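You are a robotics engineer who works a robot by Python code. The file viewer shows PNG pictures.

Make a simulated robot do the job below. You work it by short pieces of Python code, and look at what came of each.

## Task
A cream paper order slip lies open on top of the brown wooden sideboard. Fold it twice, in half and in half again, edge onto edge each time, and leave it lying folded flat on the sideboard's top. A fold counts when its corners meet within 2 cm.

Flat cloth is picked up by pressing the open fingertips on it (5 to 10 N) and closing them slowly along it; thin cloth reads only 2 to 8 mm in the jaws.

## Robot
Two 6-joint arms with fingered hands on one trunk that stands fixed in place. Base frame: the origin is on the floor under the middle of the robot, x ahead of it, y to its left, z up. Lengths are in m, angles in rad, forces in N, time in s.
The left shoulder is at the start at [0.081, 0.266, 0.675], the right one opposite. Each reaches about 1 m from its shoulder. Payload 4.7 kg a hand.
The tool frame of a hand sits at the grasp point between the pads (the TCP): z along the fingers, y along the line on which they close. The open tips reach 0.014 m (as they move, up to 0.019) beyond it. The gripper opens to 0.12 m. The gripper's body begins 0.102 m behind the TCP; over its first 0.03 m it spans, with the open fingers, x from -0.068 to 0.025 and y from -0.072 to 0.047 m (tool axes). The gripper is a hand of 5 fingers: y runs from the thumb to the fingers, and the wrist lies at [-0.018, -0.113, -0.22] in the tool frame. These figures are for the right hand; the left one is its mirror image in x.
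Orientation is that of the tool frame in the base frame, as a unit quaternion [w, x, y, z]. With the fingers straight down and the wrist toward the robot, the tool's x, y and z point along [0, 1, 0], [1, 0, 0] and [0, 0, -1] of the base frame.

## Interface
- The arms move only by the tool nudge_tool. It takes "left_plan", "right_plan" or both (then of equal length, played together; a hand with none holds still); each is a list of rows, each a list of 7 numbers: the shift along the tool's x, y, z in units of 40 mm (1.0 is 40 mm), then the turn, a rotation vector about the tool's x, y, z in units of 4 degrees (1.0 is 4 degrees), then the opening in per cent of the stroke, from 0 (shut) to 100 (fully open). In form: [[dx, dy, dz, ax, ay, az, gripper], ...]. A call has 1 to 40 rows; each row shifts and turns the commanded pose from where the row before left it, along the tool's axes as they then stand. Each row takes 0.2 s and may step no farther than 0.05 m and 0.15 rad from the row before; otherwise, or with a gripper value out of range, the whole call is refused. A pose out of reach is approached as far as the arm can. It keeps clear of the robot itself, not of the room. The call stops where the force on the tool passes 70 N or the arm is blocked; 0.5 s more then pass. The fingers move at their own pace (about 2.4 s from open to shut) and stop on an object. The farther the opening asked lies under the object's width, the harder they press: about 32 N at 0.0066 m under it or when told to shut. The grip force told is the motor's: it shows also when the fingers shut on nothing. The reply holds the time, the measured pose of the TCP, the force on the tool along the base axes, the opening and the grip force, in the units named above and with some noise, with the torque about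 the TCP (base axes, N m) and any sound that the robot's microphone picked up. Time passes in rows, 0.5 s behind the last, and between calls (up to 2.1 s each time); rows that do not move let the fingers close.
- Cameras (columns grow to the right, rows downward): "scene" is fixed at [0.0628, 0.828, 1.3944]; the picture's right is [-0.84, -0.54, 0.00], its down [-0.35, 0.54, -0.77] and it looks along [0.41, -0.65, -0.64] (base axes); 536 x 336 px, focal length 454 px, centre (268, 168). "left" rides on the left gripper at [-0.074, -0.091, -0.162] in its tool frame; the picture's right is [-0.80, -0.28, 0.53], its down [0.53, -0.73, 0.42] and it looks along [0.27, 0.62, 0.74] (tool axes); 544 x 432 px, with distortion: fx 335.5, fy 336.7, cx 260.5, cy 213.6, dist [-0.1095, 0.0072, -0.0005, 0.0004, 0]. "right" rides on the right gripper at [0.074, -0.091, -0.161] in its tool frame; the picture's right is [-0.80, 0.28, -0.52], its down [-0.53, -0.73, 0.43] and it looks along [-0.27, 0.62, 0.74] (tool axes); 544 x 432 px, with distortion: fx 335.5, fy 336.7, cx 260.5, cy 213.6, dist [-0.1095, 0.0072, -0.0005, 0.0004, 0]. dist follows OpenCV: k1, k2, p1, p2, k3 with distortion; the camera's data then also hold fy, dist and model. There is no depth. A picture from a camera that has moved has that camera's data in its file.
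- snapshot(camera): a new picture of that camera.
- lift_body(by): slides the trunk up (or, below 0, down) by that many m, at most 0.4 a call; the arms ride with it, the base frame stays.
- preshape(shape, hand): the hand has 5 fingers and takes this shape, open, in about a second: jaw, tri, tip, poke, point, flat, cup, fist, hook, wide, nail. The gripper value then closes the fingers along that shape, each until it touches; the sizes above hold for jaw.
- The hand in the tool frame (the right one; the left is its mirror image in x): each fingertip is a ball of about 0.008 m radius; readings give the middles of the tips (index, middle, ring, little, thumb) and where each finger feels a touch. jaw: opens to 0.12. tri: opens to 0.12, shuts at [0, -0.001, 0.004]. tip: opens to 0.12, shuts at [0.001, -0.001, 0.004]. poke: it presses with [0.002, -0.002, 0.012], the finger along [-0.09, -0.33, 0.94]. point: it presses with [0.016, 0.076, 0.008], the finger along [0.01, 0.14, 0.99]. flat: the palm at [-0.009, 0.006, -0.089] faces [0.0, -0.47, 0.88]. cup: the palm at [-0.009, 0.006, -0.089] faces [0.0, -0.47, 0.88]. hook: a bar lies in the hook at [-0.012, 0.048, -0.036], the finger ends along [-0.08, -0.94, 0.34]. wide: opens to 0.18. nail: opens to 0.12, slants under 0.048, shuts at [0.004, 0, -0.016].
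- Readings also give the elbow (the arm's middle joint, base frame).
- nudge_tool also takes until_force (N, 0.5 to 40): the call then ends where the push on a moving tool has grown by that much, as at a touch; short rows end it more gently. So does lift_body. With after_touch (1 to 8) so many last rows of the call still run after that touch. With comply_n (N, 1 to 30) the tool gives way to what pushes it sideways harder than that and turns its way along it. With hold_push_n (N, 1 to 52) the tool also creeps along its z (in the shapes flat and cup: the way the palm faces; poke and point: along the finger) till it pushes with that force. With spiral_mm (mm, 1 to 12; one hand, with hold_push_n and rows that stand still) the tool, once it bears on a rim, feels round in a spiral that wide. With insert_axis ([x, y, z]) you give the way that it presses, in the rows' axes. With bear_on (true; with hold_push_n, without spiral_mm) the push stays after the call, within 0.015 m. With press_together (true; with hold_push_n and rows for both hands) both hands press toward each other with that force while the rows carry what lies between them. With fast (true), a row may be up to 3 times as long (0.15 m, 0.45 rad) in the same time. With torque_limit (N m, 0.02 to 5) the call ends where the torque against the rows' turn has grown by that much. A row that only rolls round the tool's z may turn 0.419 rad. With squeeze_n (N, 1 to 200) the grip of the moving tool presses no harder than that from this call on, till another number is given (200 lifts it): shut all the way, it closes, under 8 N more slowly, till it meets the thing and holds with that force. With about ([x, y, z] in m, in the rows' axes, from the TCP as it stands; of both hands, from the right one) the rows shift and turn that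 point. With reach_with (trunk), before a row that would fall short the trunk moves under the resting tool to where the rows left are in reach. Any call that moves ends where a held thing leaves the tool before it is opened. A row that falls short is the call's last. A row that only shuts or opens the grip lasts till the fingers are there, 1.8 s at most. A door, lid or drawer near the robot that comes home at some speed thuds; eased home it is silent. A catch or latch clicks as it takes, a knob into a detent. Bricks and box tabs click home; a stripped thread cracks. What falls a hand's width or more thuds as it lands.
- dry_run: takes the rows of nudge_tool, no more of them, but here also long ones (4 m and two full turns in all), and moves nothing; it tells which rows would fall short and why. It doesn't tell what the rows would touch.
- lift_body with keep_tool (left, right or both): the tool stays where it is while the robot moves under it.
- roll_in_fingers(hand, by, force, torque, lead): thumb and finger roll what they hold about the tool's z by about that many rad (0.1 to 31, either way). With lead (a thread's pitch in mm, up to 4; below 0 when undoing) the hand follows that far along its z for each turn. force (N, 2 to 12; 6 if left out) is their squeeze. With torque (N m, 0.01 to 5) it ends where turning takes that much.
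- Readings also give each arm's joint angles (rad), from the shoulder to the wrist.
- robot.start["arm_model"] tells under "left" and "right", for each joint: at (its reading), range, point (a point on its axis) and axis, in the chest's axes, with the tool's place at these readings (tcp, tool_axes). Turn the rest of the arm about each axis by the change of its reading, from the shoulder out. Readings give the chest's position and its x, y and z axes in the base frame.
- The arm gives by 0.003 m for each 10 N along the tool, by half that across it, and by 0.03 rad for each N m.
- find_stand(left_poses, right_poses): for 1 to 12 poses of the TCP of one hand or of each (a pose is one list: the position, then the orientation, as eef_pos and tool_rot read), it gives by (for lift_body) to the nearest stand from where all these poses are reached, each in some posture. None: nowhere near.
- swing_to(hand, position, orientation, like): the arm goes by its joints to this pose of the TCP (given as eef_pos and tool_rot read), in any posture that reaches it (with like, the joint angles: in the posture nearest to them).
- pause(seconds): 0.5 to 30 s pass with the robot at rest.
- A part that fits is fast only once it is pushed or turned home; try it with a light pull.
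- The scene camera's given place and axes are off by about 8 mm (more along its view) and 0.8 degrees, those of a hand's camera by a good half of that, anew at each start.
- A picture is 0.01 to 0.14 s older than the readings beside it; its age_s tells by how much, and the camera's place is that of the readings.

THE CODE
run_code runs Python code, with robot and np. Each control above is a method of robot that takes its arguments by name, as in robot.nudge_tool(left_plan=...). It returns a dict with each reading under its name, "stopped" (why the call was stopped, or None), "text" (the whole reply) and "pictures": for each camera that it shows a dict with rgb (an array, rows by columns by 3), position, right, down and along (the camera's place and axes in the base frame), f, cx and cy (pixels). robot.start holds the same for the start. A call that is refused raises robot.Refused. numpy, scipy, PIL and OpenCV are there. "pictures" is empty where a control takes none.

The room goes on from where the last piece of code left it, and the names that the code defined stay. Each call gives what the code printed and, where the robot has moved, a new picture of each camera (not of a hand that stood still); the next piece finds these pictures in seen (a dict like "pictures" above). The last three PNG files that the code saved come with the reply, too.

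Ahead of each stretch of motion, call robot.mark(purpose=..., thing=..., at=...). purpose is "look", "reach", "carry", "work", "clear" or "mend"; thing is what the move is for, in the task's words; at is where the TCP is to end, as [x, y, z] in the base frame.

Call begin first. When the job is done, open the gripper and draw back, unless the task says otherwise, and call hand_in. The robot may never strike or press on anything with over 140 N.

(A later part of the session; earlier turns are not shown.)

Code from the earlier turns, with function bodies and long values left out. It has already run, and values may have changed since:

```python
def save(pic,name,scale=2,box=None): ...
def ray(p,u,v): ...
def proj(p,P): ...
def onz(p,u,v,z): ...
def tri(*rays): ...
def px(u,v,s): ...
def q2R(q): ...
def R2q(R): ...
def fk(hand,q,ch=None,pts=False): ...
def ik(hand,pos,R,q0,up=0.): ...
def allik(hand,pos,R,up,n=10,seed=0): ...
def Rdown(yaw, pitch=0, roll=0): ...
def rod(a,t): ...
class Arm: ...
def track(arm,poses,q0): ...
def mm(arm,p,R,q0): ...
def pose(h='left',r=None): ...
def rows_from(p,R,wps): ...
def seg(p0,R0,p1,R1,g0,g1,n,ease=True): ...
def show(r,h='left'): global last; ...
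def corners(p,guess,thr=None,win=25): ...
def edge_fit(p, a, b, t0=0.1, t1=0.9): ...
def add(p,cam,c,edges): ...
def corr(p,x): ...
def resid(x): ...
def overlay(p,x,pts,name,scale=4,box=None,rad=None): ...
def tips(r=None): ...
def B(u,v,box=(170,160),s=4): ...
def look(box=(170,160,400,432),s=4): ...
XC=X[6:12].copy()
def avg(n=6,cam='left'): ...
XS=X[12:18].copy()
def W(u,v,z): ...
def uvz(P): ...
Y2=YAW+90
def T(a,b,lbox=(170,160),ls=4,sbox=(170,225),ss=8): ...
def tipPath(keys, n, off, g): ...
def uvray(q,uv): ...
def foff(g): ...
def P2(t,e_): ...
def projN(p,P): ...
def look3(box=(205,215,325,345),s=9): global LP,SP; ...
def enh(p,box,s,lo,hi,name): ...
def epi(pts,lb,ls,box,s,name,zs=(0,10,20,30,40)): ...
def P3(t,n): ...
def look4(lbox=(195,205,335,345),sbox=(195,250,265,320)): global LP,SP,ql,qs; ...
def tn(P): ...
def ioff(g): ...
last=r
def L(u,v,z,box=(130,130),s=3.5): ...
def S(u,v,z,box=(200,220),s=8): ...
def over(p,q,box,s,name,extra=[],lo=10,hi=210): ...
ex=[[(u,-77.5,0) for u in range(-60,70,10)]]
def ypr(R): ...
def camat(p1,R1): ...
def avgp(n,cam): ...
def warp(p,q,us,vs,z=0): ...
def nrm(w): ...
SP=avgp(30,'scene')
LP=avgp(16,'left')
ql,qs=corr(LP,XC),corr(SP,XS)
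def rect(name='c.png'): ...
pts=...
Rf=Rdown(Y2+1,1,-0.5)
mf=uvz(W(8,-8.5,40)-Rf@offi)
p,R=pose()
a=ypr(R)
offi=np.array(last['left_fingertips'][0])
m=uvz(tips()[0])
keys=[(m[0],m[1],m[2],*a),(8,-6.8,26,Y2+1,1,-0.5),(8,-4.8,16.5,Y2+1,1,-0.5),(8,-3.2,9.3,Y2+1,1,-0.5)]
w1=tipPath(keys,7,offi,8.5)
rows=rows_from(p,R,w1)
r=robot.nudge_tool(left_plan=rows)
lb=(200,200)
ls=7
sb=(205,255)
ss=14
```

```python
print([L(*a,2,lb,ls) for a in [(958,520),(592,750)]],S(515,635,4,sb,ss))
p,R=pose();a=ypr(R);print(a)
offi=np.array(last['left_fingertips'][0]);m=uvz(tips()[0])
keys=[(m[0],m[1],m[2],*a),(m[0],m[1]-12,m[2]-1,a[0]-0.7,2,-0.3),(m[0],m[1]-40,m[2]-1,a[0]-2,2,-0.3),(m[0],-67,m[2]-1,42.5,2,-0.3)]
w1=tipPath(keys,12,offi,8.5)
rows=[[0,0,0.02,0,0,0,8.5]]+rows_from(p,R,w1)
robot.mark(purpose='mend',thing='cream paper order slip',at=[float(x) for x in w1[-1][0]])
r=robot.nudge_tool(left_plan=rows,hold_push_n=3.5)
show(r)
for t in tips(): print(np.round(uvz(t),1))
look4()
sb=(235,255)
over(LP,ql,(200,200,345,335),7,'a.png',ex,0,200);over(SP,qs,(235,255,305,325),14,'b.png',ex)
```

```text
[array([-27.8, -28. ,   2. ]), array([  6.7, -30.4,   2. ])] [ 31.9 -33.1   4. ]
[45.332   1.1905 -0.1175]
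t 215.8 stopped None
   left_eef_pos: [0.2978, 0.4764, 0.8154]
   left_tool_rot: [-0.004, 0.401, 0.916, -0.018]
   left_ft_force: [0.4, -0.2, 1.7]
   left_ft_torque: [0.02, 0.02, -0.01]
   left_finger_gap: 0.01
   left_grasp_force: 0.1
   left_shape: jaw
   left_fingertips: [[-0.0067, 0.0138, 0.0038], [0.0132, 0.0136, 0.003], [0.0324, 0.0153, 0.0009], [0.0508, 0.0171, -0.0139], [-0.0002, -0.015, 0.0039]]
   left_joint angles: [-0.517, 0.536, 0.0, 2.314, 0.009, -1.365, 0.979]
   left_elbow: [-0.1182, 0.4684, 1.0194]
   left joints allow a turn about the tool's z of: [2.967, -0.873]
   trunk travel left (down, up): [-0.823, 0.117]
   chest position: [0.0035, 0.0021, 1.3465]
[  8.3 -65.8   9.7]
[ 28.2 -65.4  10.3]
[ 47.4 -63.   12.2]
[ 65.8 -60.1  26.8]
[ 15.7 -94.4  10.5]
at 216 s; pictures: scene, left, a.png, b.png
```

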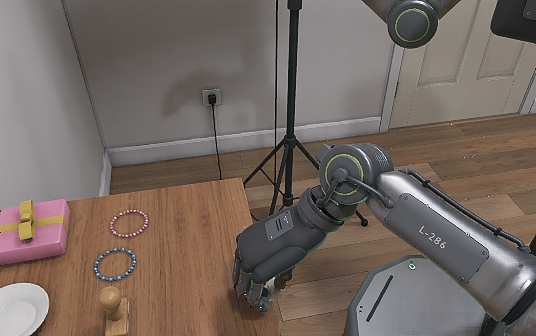

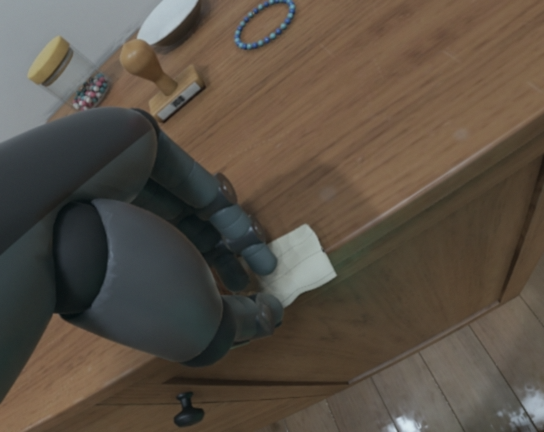

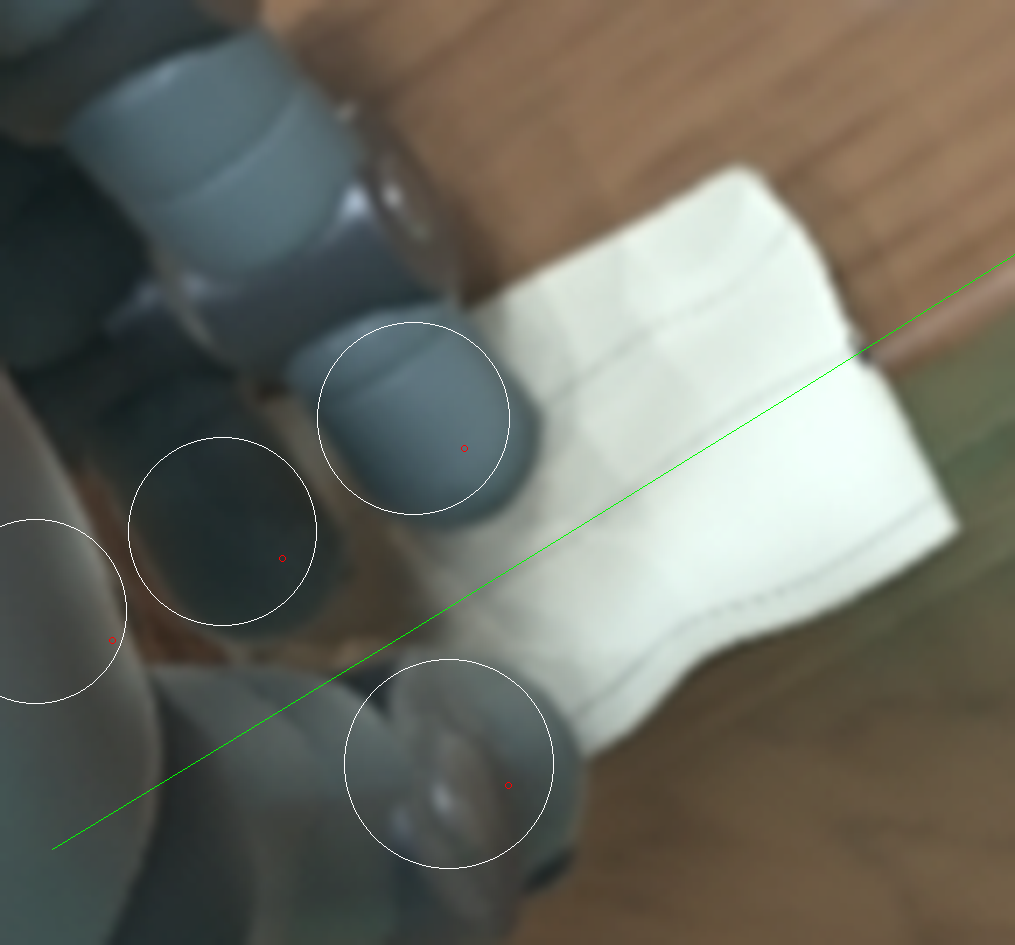

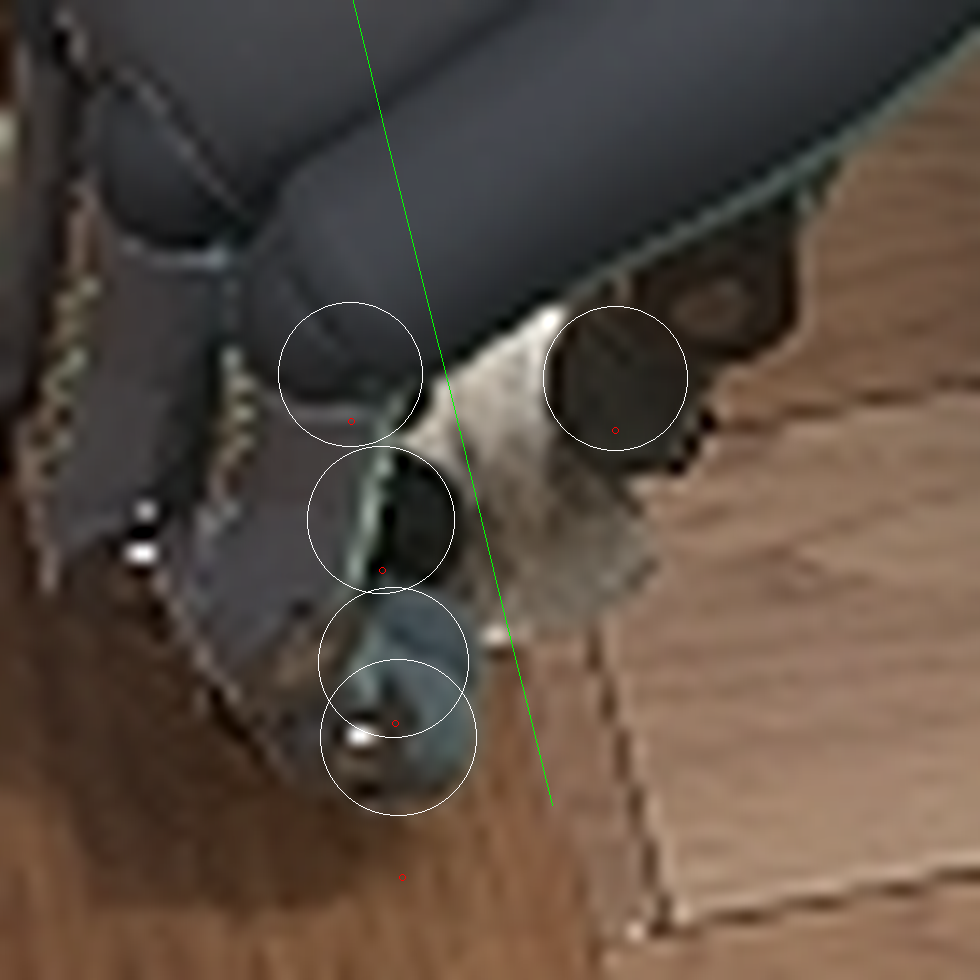

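```python
p,R=pose();a=ypr(R);print(a)
offi=np.array([-0.007,0.0133,0.005]);offt=np.array([0,-0.0149,0.004]);m=uvz(p+R@offi);print(m)
w1=tipPath([(m[0],m[1],m[2],*a),(m[0],-71.4,m[2],a[0]+0.8,-31,-1)],11,offi,8.5)
w2=tipPath([(m[0],-71.4,m[2],a[0]+0.8,-31,-1),(m[0],-67.6,m[2],a[0]+0.6,-25,-0.8),(m[0],-63.7,m[2],a[0]+0.4,-18,-0.6)],7,offi,8.5)
for w in (w1[-1],w2[3],w2[-1]):
    t=uvz(w[0]+w[1]@offt);x,z=-78-t[1],t[2];th=np.arcsin(9.5/np.hypot(x,z))-np.arctan2(z,x);print(np.round([x,z,np.degrees(th),x*np.cos(th)-z*np.sin(th)],1))
rows=rows_from(p,R,w1+[w1[-1]]+w2)+[[0,0,0,0,0,0,8.5]]*2
robot.mark(purpose='mend',thing='cream paper order slip',at=[float(x) for x in w2[-1][0]])
r=robot.nudge_tool(left_plan=rows,hold_push_n=7.5)
show(r)
for t in tips(): print(np.round(uvz(t),1))
look4()
over(LP,ql,(200,200,345,335),7,'a.png',ex,0,220);over(SP,qs,(235,255,305,325),14,'b.png',ex)
```

```text
[42.7076  2.0732 -0.4074]
[  8.0486 -66.3721   8.472 ]
[17.9 -5.3 47.1 16.1]
[15.  -2.2 47.1 11.8]
[12.6  0.6 45.8  8.3]
t 220.4 stopped None
   left_eef_pos: [0.2977, 0.4772, 0.8107]
   left_tool_rot: [0.069, 0.394, 0.905, 0.143]
   left_ft_force: [-1.7, -0.6, 6.1]
   left_mean force: [-2.05, -1.09, 6.35]
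   left_ft_torque: [0.09, 0.01, -0.04]
   left_finger_gap: 0.0092
   left_grasp_force: 0.6
   left_shape: jaw
   left_fingertips: [[-0.0069, 0.0114, 0.0038], [0.0132, 0.0094, 0.0025], [0.0324, 0.0077, 0.0011], [0.05, 0.0094, -0.0141], [0.0012, -0.0126, 0.0024]]
   left_joint angles: [-0.644, 0.267, 0.0, 2.253, -0.475, -0.941, 0.984]
   left_elbow: [-0.174, 0.3573, 1.0028]
   left joints allow a turn about the tool's z of: [3.316, -1.396]
   trunk travel left (down, up): [-0.823, 0.117]
   chest position: [0.0022, 0.0017, 1.3469]
[  8.9 -67.    9.2]
[ 29.  -68.7   9.6]
[ 48.3 -70.2  10.2]
[ 66.2 -72.8  24.9]
[ 17.6 -89.9   3. ]
at 220 s; pictures: scene, left, a.png, b.png
```

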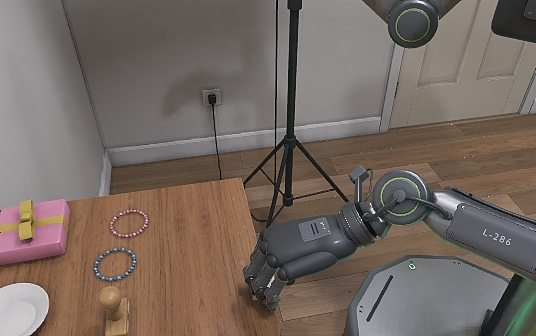

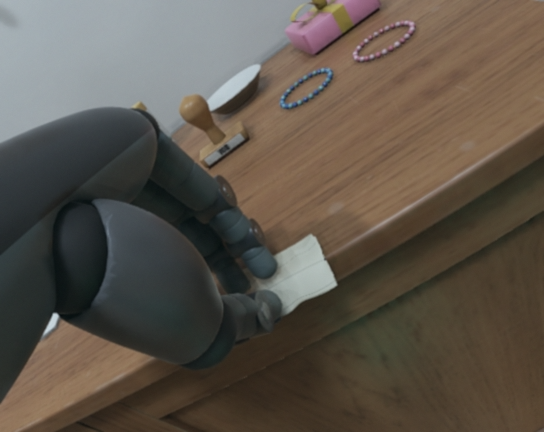

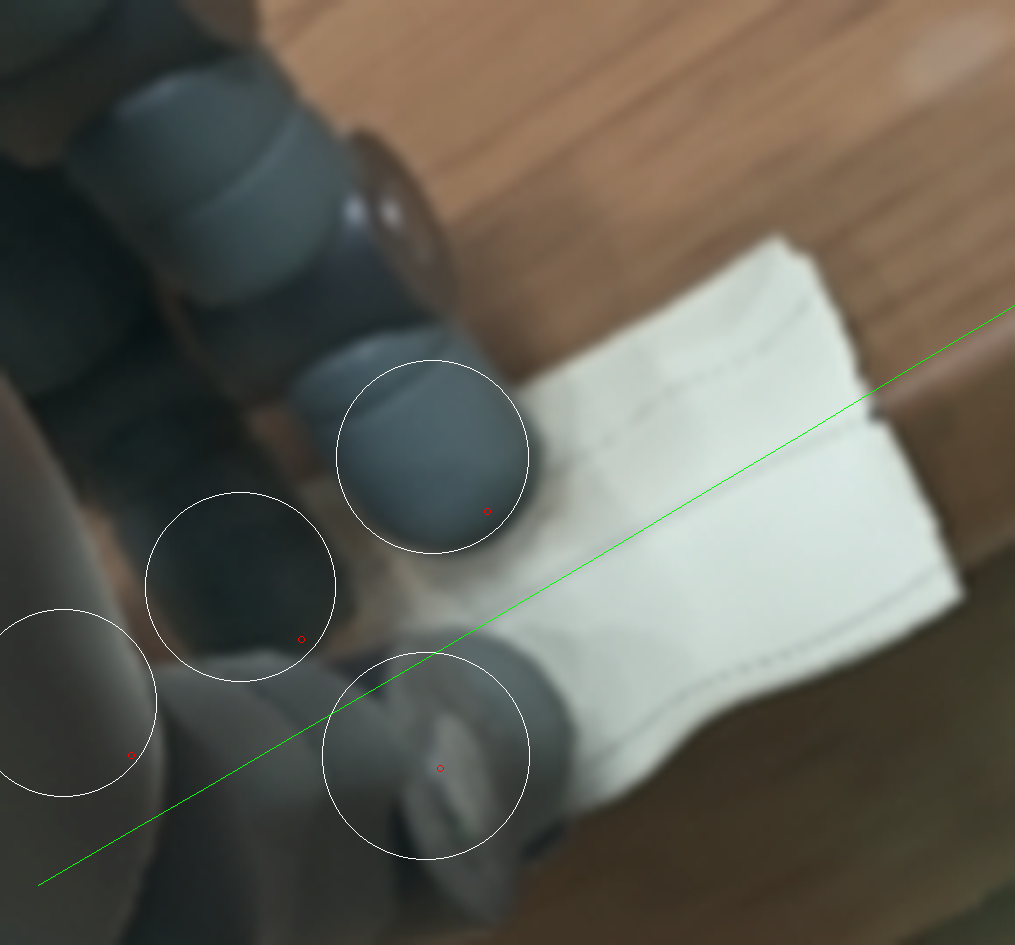

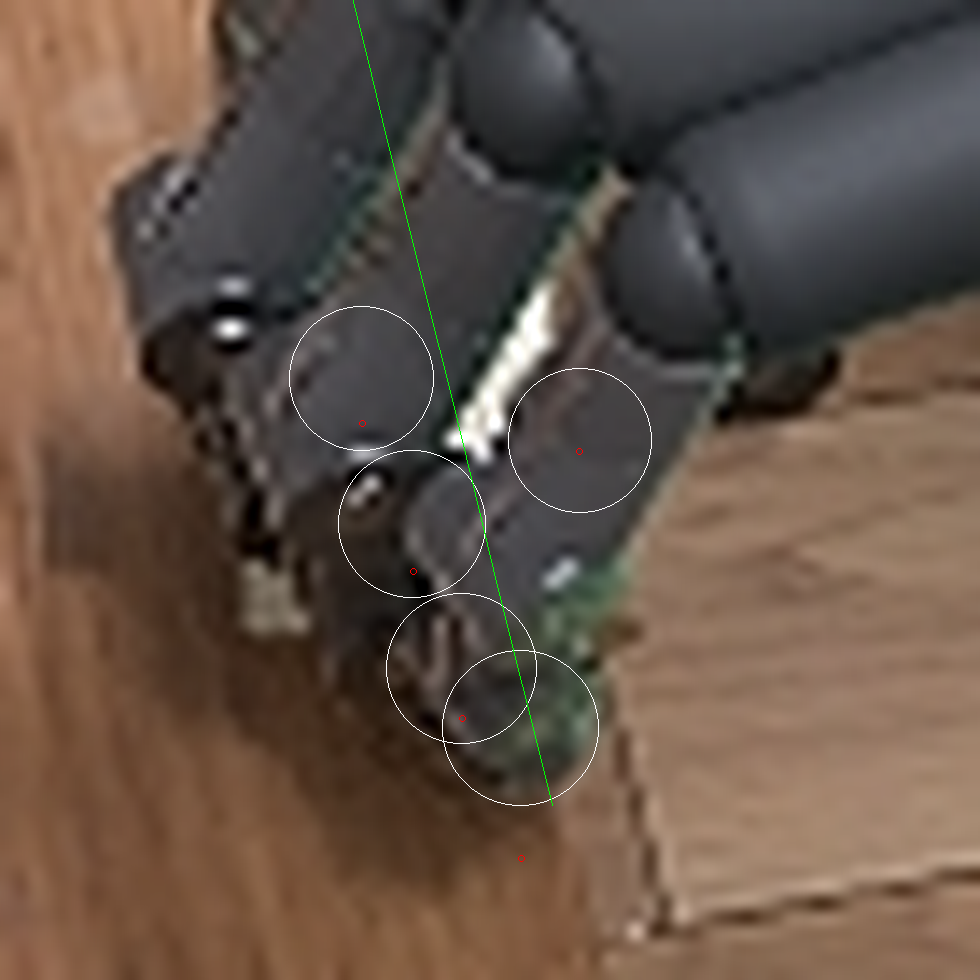

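```python
print(uvz(ql['position']))
for z in (4,2,0,-3,-6,-9): print(z,[L(*a,z,lb,ls) for a in [(963,597),(585,815),(875,415),(780,235),(560,628)]])
print('edge',[L(*a,0,lb,ls) for a in [(890,395),(1010,322)]])
enh(LP,(235,225,345,325),9,60,220,'a.png')
print(last['text'])
```

```text
[ -53.1195 -211.7446  128.4202]
4 [array([ -26.7, -103.5,    4. ]), array([   4.8, -103.8,    4. ]), array([-25.9, -84. ,   4. ]), array([-24.4, -60.1,   4. ]), array([  3.4, -86.4,   4. ])]
2 [array([ -26.3, -101.8,    2. ]), array([   5.7, -102.1,    2. ]), array([-25.5, -82. ,   2. ]), array([-24. , -57.6,   2. ]), array([  4.3, -84.4,   2. ])]
0 [array([ -25.8, -100.1,    0. ]), array([   6.7, -100.4,    0. ]), array([-25.1, -79.9,   0. ]), array([-23.5, -55.2,   0. ]), array([  5.2, -82.3,   0. ])]
-3 [array([-25.2, -97.5,  -3. ]), array([  8.1, -97.8,  -3. ]), array([-24.4, -76.8,  -3. ]), array([-22.8, -51.5,  -3. ]), array([  6.6, -79.3,  -3. ])]
-6 [array([-24.6, -94.9,  -6. ]), array([  9.5, -95.2,  -6. ]), array([-23.7, -73.7,  -6. ]), array([-22.1, -47.9,  -6. ]), array([  7.9, -76.3,  -6. ])]
-9 [array([-23.9, -92.2,  -9. ]), array([ 10.9, -92.6,  -9. ]), array([-23.1, -70.7,  -9. ]), array([-21.4, -44.2,  -9. ]), array([  9.3, -73.3,  -9. ])]
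edge [array([-26.8, -78.9,   0. ]), array([-37.6, -78.8,   0. ])]
t: 220.4
left_eef_pos: [0.2977, 0.4772, 0.8107]
left_tool_rot: [0.069, 0.394, 0.905, 0.143]
left_ft_force: [-1.7, -0.6, 6.1]
left_mean force: [-2.05, -1.09, 6.35]
left_ft_torque: [0.09, 0.01, -0.04]
left_finger_gap: 0.0092
left_grasp_force: 0.6
left_shape: jaw
left_fingertips: [[-0.0069, 0.0114, 0.0038], [0.0132, 0.0094, 0.0025], [0.0324, 0.0077, 0.0011], [0.05, 0.0094, -0.0141], [0.0012, -0.0126, 0.0024]]
left_joint angles: [-0.644, 0.267, 0.0, 2.253, -0.475, -0.941, 0.984]
left_elbow: [-0.174, 0.3573, 1.0028]
right_eef_pos: [0.7113, 0.0093, 1.1182]
right_tool_rot: [0.114, 0.463, 0.853, 0.213]
right_ft_force: [-0.4, 0.3, 0.6]
right_mean force: [-0.37, -0.05, -0.15]
right_ft_torque: [0.04, 0.03, 0.02]
right_finger_gap: 0.1196
right_grasp_force: 0.0
right_shape: jaw
right_fingertips: [[0.0074, 0.068, 0.0046], [-0.0134, 0.0679, 0.0054], [-0.0332, 0.0689, 0.0004], [-0.0509, 0.0669, -0.0224], [0.0, -0.0696, 0.0027]]
right_joint angles: [0.628, -0.195, 0.0, 1.902, 0.22, -1.41, -0.258]
right_elbow: [0.3265, -0.1555, 1.0204]
left joints allow a turn about the tool's z of: [3.316, -1.396]
trunk travel left (down, up): [-0.823, 0.117]
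chest position: [0.0022, 0.0017, 1.3469]
chest axes: [[1.0, 0.0, -0.0016], [0.0, 1.0, -0.0007], [0.0016, 0.0007, 1.0]]
at 220 s; pictures: a.png
```

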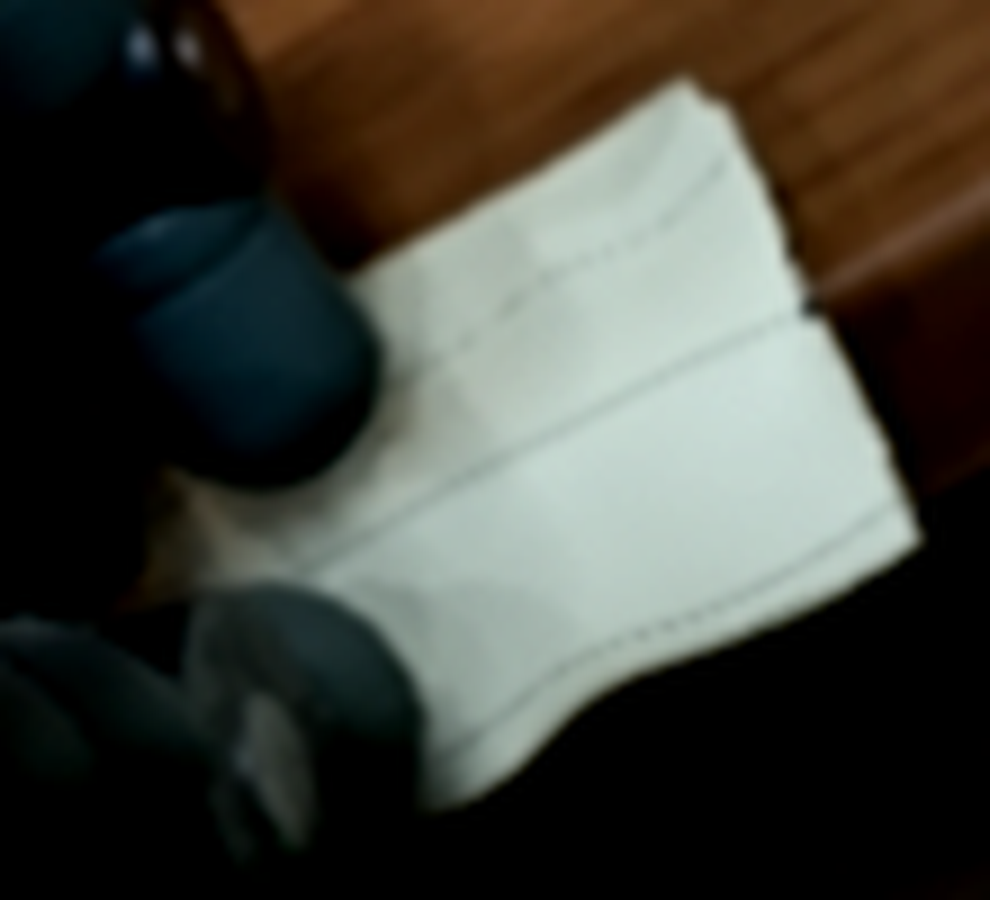

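```python
p,R=pose();a=ypr(R);print(a)
m=uvz(p+R@offi);print(m)
w1=tipPath([(m[0],m[1],m[2],*a),(m[0],m[1]+2,m[2],a[0],-6,-0.5),(m[0],-58.5,m[2],a[0],3,-0.5)],7,offi,8.5)
rows=rows_from(p,R,w1)
robot.mark(purpose='mend',thing='cream paper order slip',at=[float(x) for x in w1[-1][0]])
r=robot.nudge_tool(left_plan=rows,hold_push_n=4)
show(r)
for t in tips(): print(np.round(uvz(t),1))
look4()
over(LP,ql,(200,200,345,335),7,'a.png',ex,0,220);over(SP,qs,(235,255,305,325),14,'b.png',ex)
```

```text
[ 43.0658 -18.2623  -0.7369]
[  8.7152 -64.7811   8.7055]
t 222.4 stopped None
   left_eef_pos: [0.303, 0.4832, 0.8148]
   left_tool_rot: [-0.006, 0.397, 0.918, -0.026]
   left_ft_force: [-0.5, -0.6, 4.3]
   left_ft_torque: [-0.02, -0.03, -0.01]
   left_finger_gap: 0.008
   left_grasp_force: 0.5
   left_shape: jaw
   left_fingertips: [[-0.0066, 0.0092, 0.0039], [0.0132, 0.0099, 0.0039], [0.0324, 0.0077, 0.0011], [0.05, 0.0094, -0.0141], [0.0012, -0.0126, 0.0024]]
   left_joint angles: [-0.496, 0.565, 0.0, 2.297, 0.044, -1.379, 1.0]
   left_elbow: [-0.1096, 0.4836, 1.0251]
   left joints allow a turn about the tool's z of: [2.967, -0.873]
   trunk travel left (down, up): [-0.823, 0.117]
   chest position: [0.0028, 0.0014, 1.346]
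[  9.9 -61.9   9. ]
[ 29.6 -60.8   8.8]
[ 48.9 -62.4  11.5]
[ 66.6 -59.6  26.4]
[ 18.2 -83.5  11.6]
at 222 s; pictures: scene, left, a.png, b.png
```

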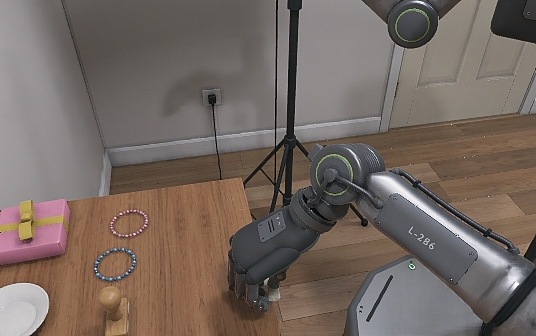

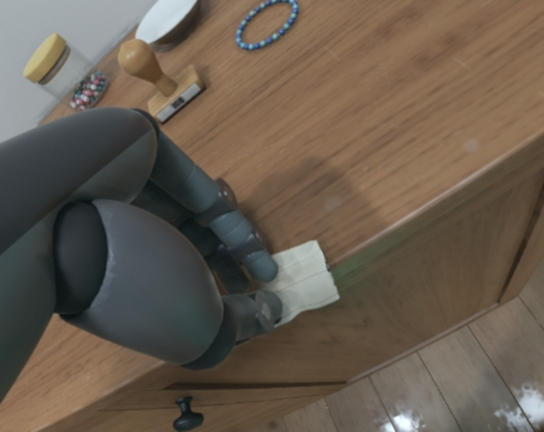

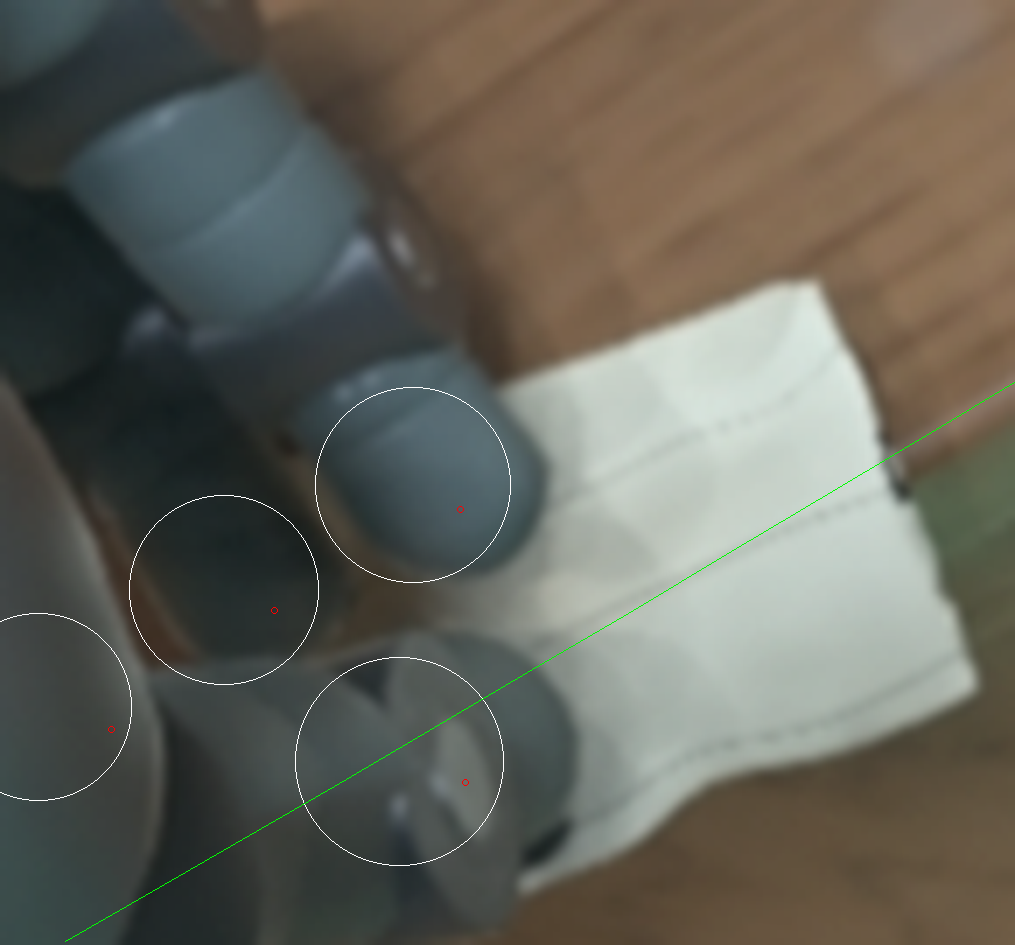

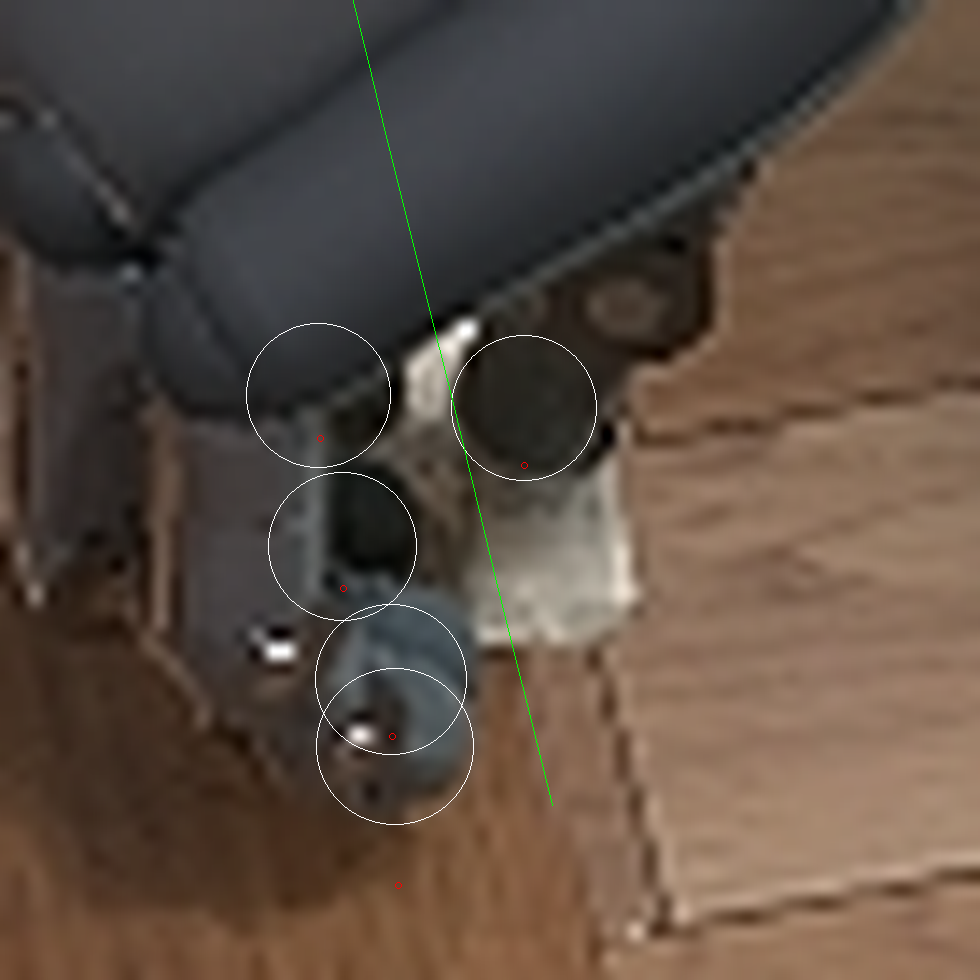

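```python
print([L(*a,1,lb,ls) for a in [(978,690),(520,890)]],S(635,600,3,sb,ss))
p,R=pose();a=ypr(R);m=uvz(p);print(a,m)
w1=tipPath([(m[0],m[1],m[2],*a),(m[0],m[1]-1,m[2],a[0]+5,3,-0.5)],4,np.zeros(3),11.2)
rows=rows_from(p,R,w1)+[[0,0,0,0,0,0,11.2]]
robot.mark(purpose='mend',thing='cream paper order slip',at=[float(x) for x in w1[-1][0]])
r=robot.nudge_tool(left_plan=rows,hold_push_n=3)
show(r)
for t in tips(): print(np.round(uvz(t),1))
look4()
over(LP,ql,(200,200,345,335),7,'a.png',ex,0,220);over(SP,qs,(235,255,305,325),14,'b.png',ex)
```

```text
[array([-22.9, -97.4,   1. ]), array([ 17. , -93.5,   1. ])] [ 39.1 -91.3   3. ]
[43.2122  3.0063 -0.5518] [ 16.6959 -70.7829  13.3   ]
t 223.6 stopped None
   left_eef_pos: [0.3029, 0.4812, 0.8155]
   left_tool_rot: [-0.005, 0.361, 0.932, -0.027]
   left_ft_force: [-1.4, -0.2, 5.1]
   left_ft_torque: [0.01, -0.08, -0.02]
   left_finger_gap: 0.0135
   left_grasp_force: 0.1
   left_shape: jaw
   left_fingertips: [[-0.0064, 0.0146, 0.0051], [0.013, 0.0165, 0.0042], [0.0328, 0.0159, 0.0017], [0.0499, 0.0181, -0.0143], [0.0, -0.016, 0.0048]]
   left_joint angles: [-0.482, 0.541, 0.0, 2.302, 0.012, -1.436, 1.052]
   left_elbow: [-0.1037, 0.4772, 1.0124]
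   left joints allow a turn about the tool's z of: [3.142, -0.698]
   trunk travel left (down, up): [-0.823, 0.117]
   chest position: [0.0029, 0.0011, 1.346]
[  9.7 -57.6   8.2]
[ 29.2 -56.7   8.8]
[ 48.9 -58.3  11.1]
[ 66.3 -56.2  26.8]
[ 14.4 -88.5  10.1]
at 224 s; pictures: scene, left, a.png, b.png
```

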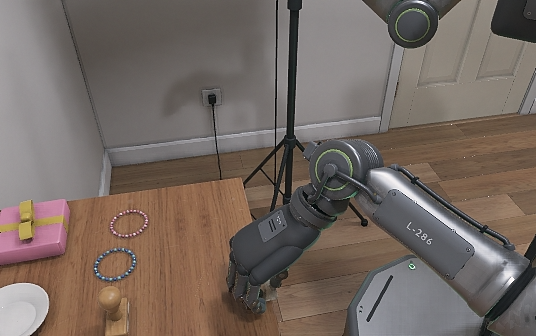

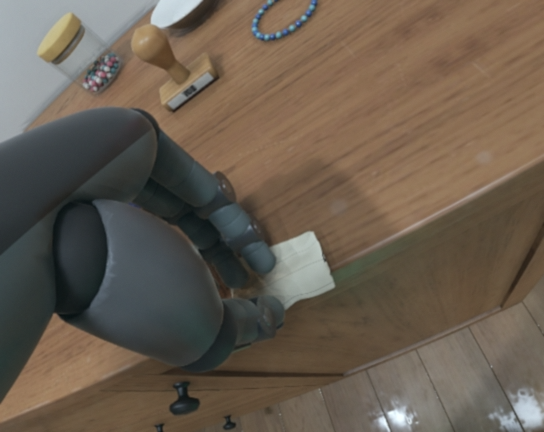

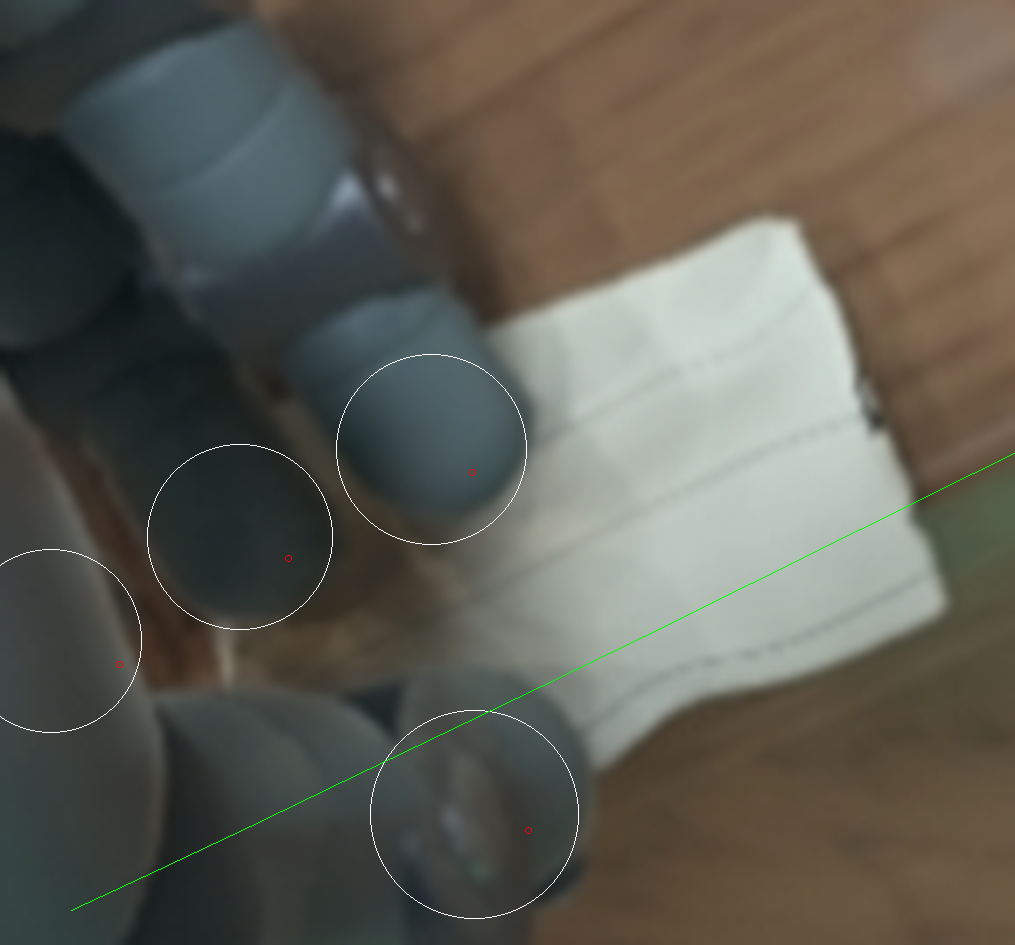

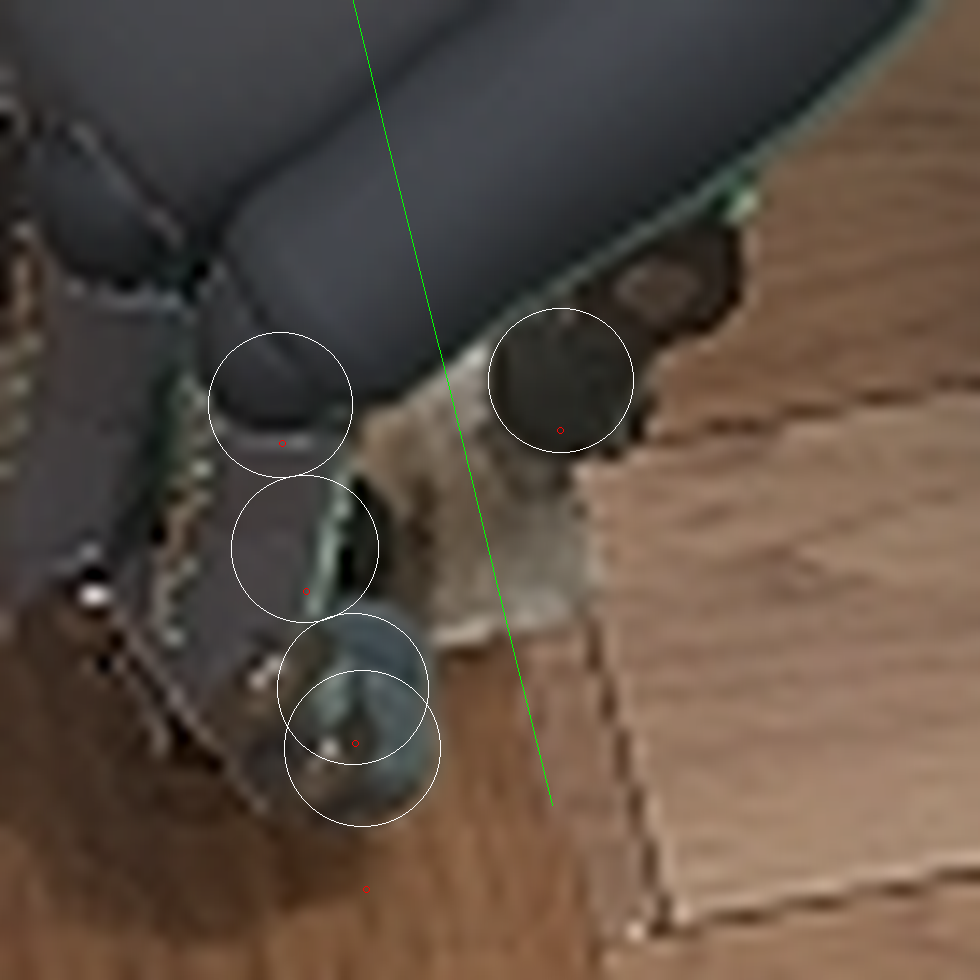

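```python
print([L(*a,2,lb,ls) for a in [(947,605),(600,768)]],S(600,590,3,sb,ss))
p,R=pose();a=ypr(R)
offi=np.array([-0.007,0.0152,0.005]);offt=np.array([0,-0.016,0.004]);m=uvz(p+R@offi);print(a,m)
w1=tipPath([(m[0],m[1],m[2],*a),(m[0],m[1]-3.6,m[2],a[0],-15,-0.5)],7,offi,11.2)
t=uvz(w1[-1][0]+w1[-1][1]@offt);x,z=-78-t[1],t[2];th=np.arcsin(9.5/np.hypot(x,z))-np.arctan2(z,x);print(np.round([x,z,np.degrees(th),x*np.cos(th)-z*np.sin(th)],1))
rows=rows_from(p,R,w1)+[[0,0,0,0,0,0,11.2]]*2
robot.mark(purpose='mend',thing='cream paper order slip',at=[float(x) for x in w1[-1][0]])
r=robot.nudge_tool(left_plan=rows,hold_push_n=7)
show(r)
for t in tips(): print(np.round(uvz(t),1))
look4()
over(LP,ql,(200,200,345,335),7,'a.png',ex,0,220);over(SP,qs,(235,255,305,325),14,'b.png',ex)
```

```text
[array([-24.5, -86.8,   2. ]), array([  6.4, -86.6,   2. ])] [ 37.1 -87.9   3. ]
[47.6376  3.0928 -0.584 ] [  9.1159 -56.9804   8.2587]
[13.3  1.1 40.7  9.4]
t 225.7 stopped None
   left_eef_pos: [0.3005, 0.4791, 0.8114]
   left_tool_rot: [0.05, 0.355, 0.925, 0.123]
   left_ft_force: [0.3, -1.2, 6.8]
   left_mean force: [0.28, 0.72, 6.26]
   left_ft_torque: [0.1, 0.0, -0.02]
   left_finger_gap: 0.014
   left_grasp_force: 0.1
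   left_shape: jaw
   left_fingertips: [[-0.007, 0.0152, 0.0044], [0.0133, 0.0155, 0.0047], [0.0328, 0.0159, 0.0017], [0.0499, 0.0181, -0.0143], [0.0, -0.016, 0.0048]]
   left_joint angles: [-0.595, 0.262, 0.0, 2.271, -0.456, -1.091, 0.993]
   left_elbow: [-0.1552, 0.3617, 0.9919]
   left joints allow a turn about the tool's z of: [3.316, -1.222]
   trunk travel left (down, up): [-0.823, 0.117]
   chest position: [0.0034, 0.0001, 1.3463]
[  9.5 -59.2   9.7]
[ 29.8 -60.1   9.4]
[ 49.2 -61.7  12.3]
[ 66.3 -64.8  28.2]
[ 14.6 -89.6   1.1]
at 226 s; pictures: scene, left, a.png, b.png
```

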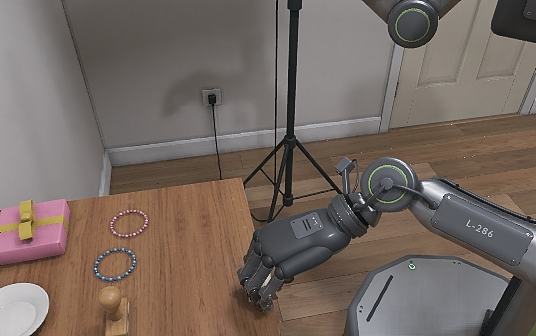

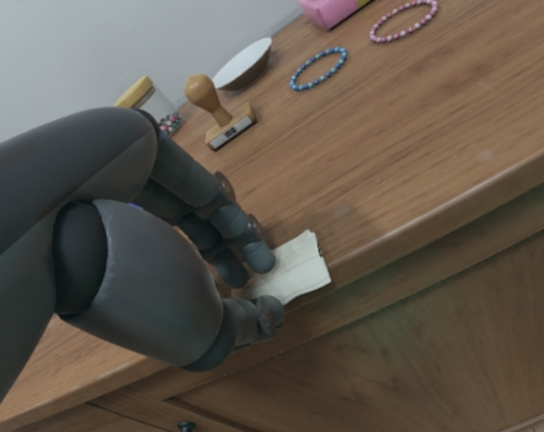

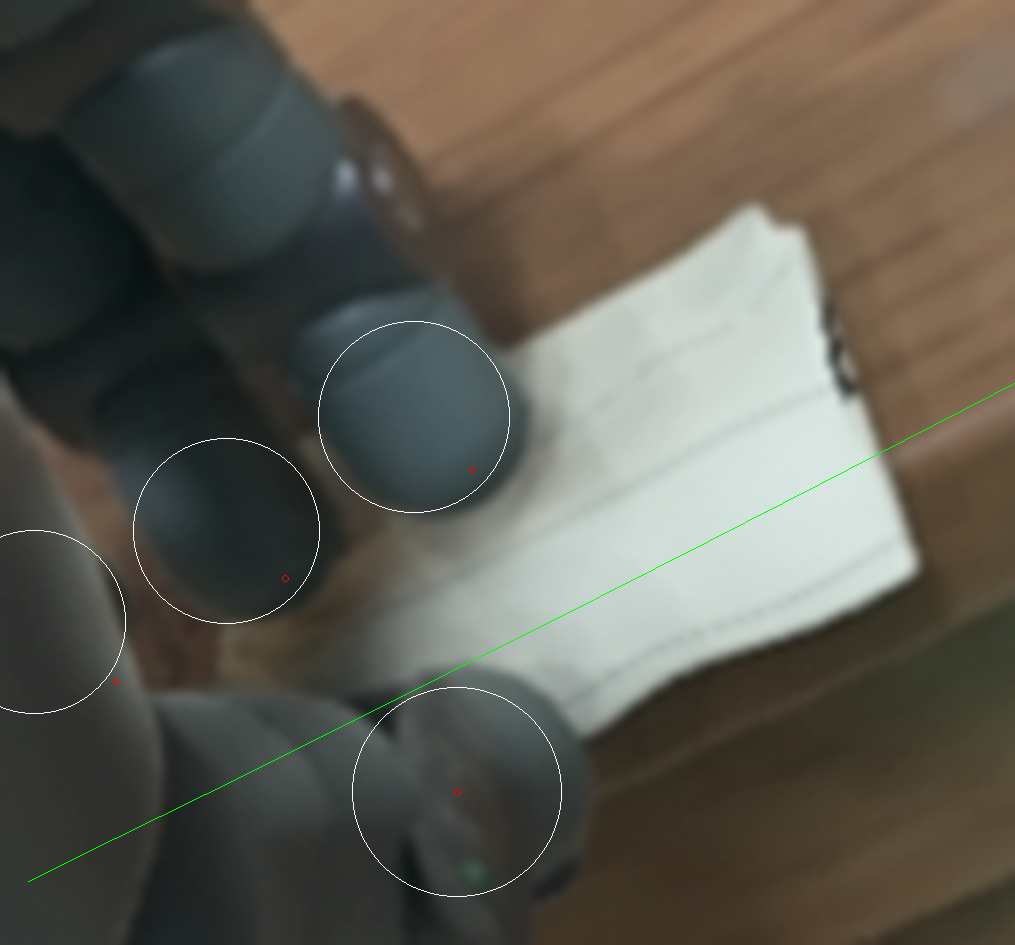

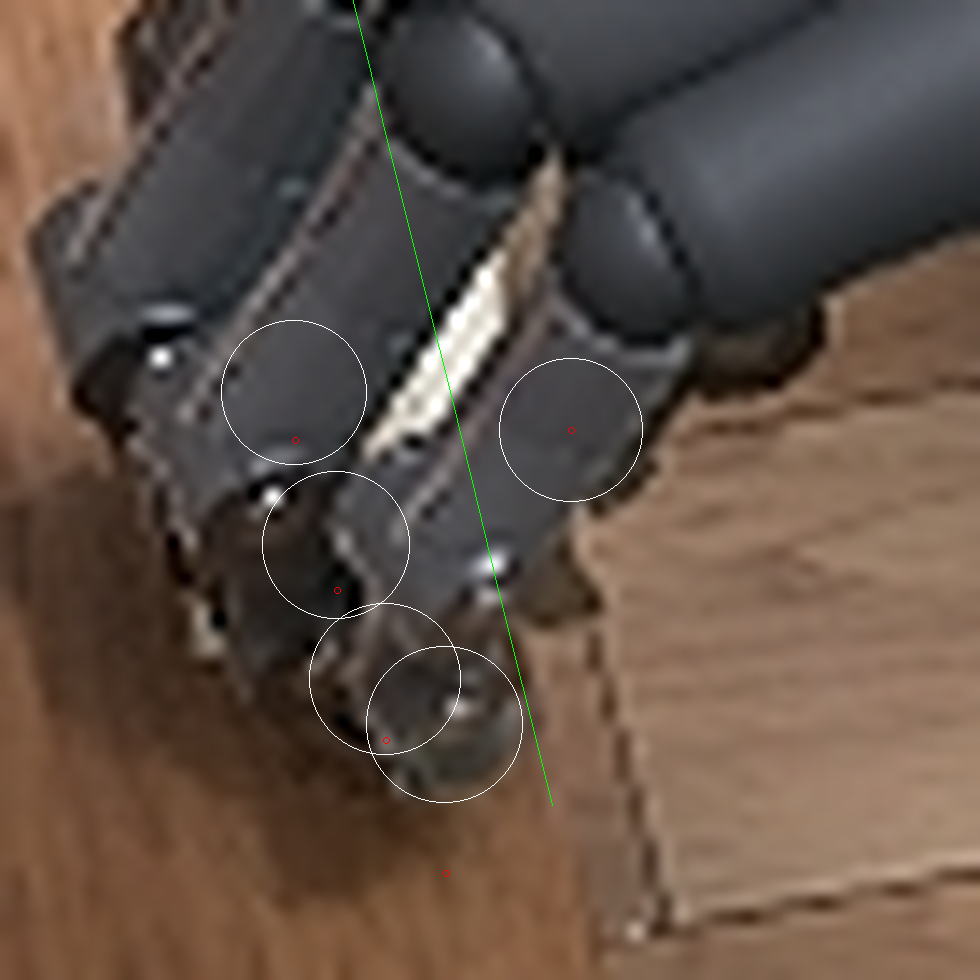

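```python
p,R=pose();a=ypr(R);m=uvz(p+R@offi);print(a,m)
keys=[(m[0],m[1],m[2],*a),(m[0],m[1]+4,m[2],a[0],1,-0.5),(m[0],m[1]+22,m[2],a[0]-1,4,-0.5),(m[0],-10,m[2],a[0]-2,4,-0.5)]
w1=tipPath(keys,14,offi,11.2)
rows=rows_from(p,R,w1)
robot.mark(purpose='carry',thing='cream paper order slip',at=[float(x) for x in w1[-1][0]])
r=robot.nudge_tool(left_plan=rows,hold_push_n=3)
show(r)
for t in tips(): print(np.round(uvz(t),1))
```

```text
[ 48.0492 -15.2624  -0.3073] [  9.4995 -59.0651   9.1139]
t 229.1 stopped None
   left_eef_pos: [0.3355, 0.5137, 0.816]
   left_tool_rot: [-0.009, 0.375, 0.926, -0.034]
   left_ft_force: [-0.8, -0.8, 4.5]
   left_ft_torque: [0.01, -0.03, 0.01]
   left_finger_gap: 0.014
   left_grasp_force: 0.0
   left_shape: jaw
   left_fingertips: [[-0.0077, 0.0157, 0.0052], [0.0146, 0.0154, 0.0046], [0.0328, 0.0159, 0.0017], [0.0499, 0.0181, -0.0143], [0.0005, -0.017, 0.0036]]
   left_joint angles: [-0.412, 0.665, 0.0, 2.213, 0.131, -1.401, 1.084]
   left_elbow: [-0.071, 0.5218, 1.0314]
   left joints allow a turn about the tool's z of: [2.967, -0.698]
   trunk travel left (down, up): [-0.823, 0.117]
   chest position: [0.0026, 0.0024, 1.3464]
[  8.3 -10.7   8.3]
[ 30.6 -11.5   8.7]
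[ 48.8 -11.3  11.4]
[66.1 -8.4 27.1]
[ 15.7 -43.4  12.1]
at 229 s; pictures: scene, left
```

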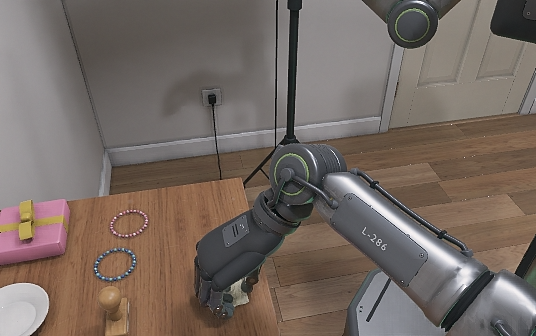

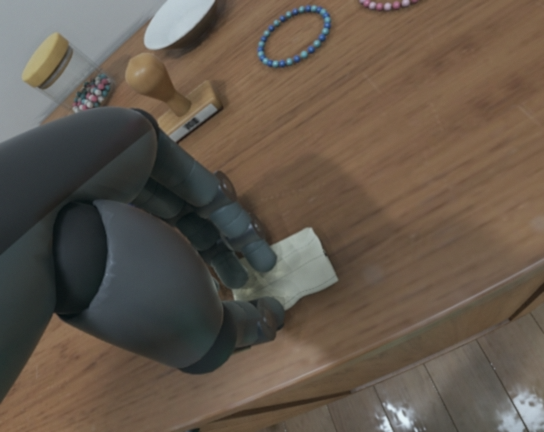

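```python
p,R=pose();a=ypr(R);m=uvz(p);print(m,a)
keys=[(m[0],m[1],m[2],*a,11.2),(m[0],m[1],40,a[0],3,0,11.2),(m[0]-3,m[1]+2,70,a[0]-1,1,0,60),(8,-21,93,Y2-1,0,0,100)]
w1=tipPath(keys,12,np.zeros(3),11.2)
rows=rows_from(p,R,w1)
robot.mark(purpose='clear',thing='cream paper order slip',at=[float(x) for x in w1[-1][0]])
r=robot.nudge_tool(left_plan=rows)
show(r)
SP=avgp(30,'scene');LP=avgp(16,'left');ql,qs=corr(LP,XC),corr(SP,XS)
lb=(250,245);ls=8;sb=(205,255);ss=15
enh(LP,(250,245,372,367),8,40,240,'a.png');enh(SP,(205,255,270,320),15,30,255,'b.png')
rect()
```

```text
[ 15.6713 -26.2245  14.5   ] [45.8896  4.0004 -0.5076]
t 232.1 stopped None
   left_eef_pos: [0.3456, 0.5127, 0.8912]
   left_tool_rot: [0.0, 0.394, 0.919, -0.001]
   left_ft_force: [0.2, 0.7, -0.5]
   left_ft_torque: [-0.03, -0.05, 0.01]
   left_finger_gap: 0.0669
   left_grasp_force: 0.0
   left_shape: jaw
   left_fingertips: [[-0.0077, 0.044, 0.0056], [0.0125, 0.0435, 0.0057], [0.0331, 0.0451, 0.0005], [0.0496, 0.0469, -0.0143], [0.001, -0.0448, 0.0039]]
   left_joint angles: [-0.391, 0.806, 0.0, 2.393, 0.176, -1.539, 1.168]
   left_elbow: [-0.052, 0.5717, 1.0671]
   left joints allow a turn about the tool's z of: [2.967, -0.524]
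   trunk travel left (down, up): [-0.823, 0.117]
   chest position: [0.0024, 0.0025, 1.3468]
scene [0. 0. 0.] [0. 0. 0.]
left [0. 0. 0.] [0. 0. 0.]
at 233 s; pictures: scene, left, a.png, b.png, c.png
```

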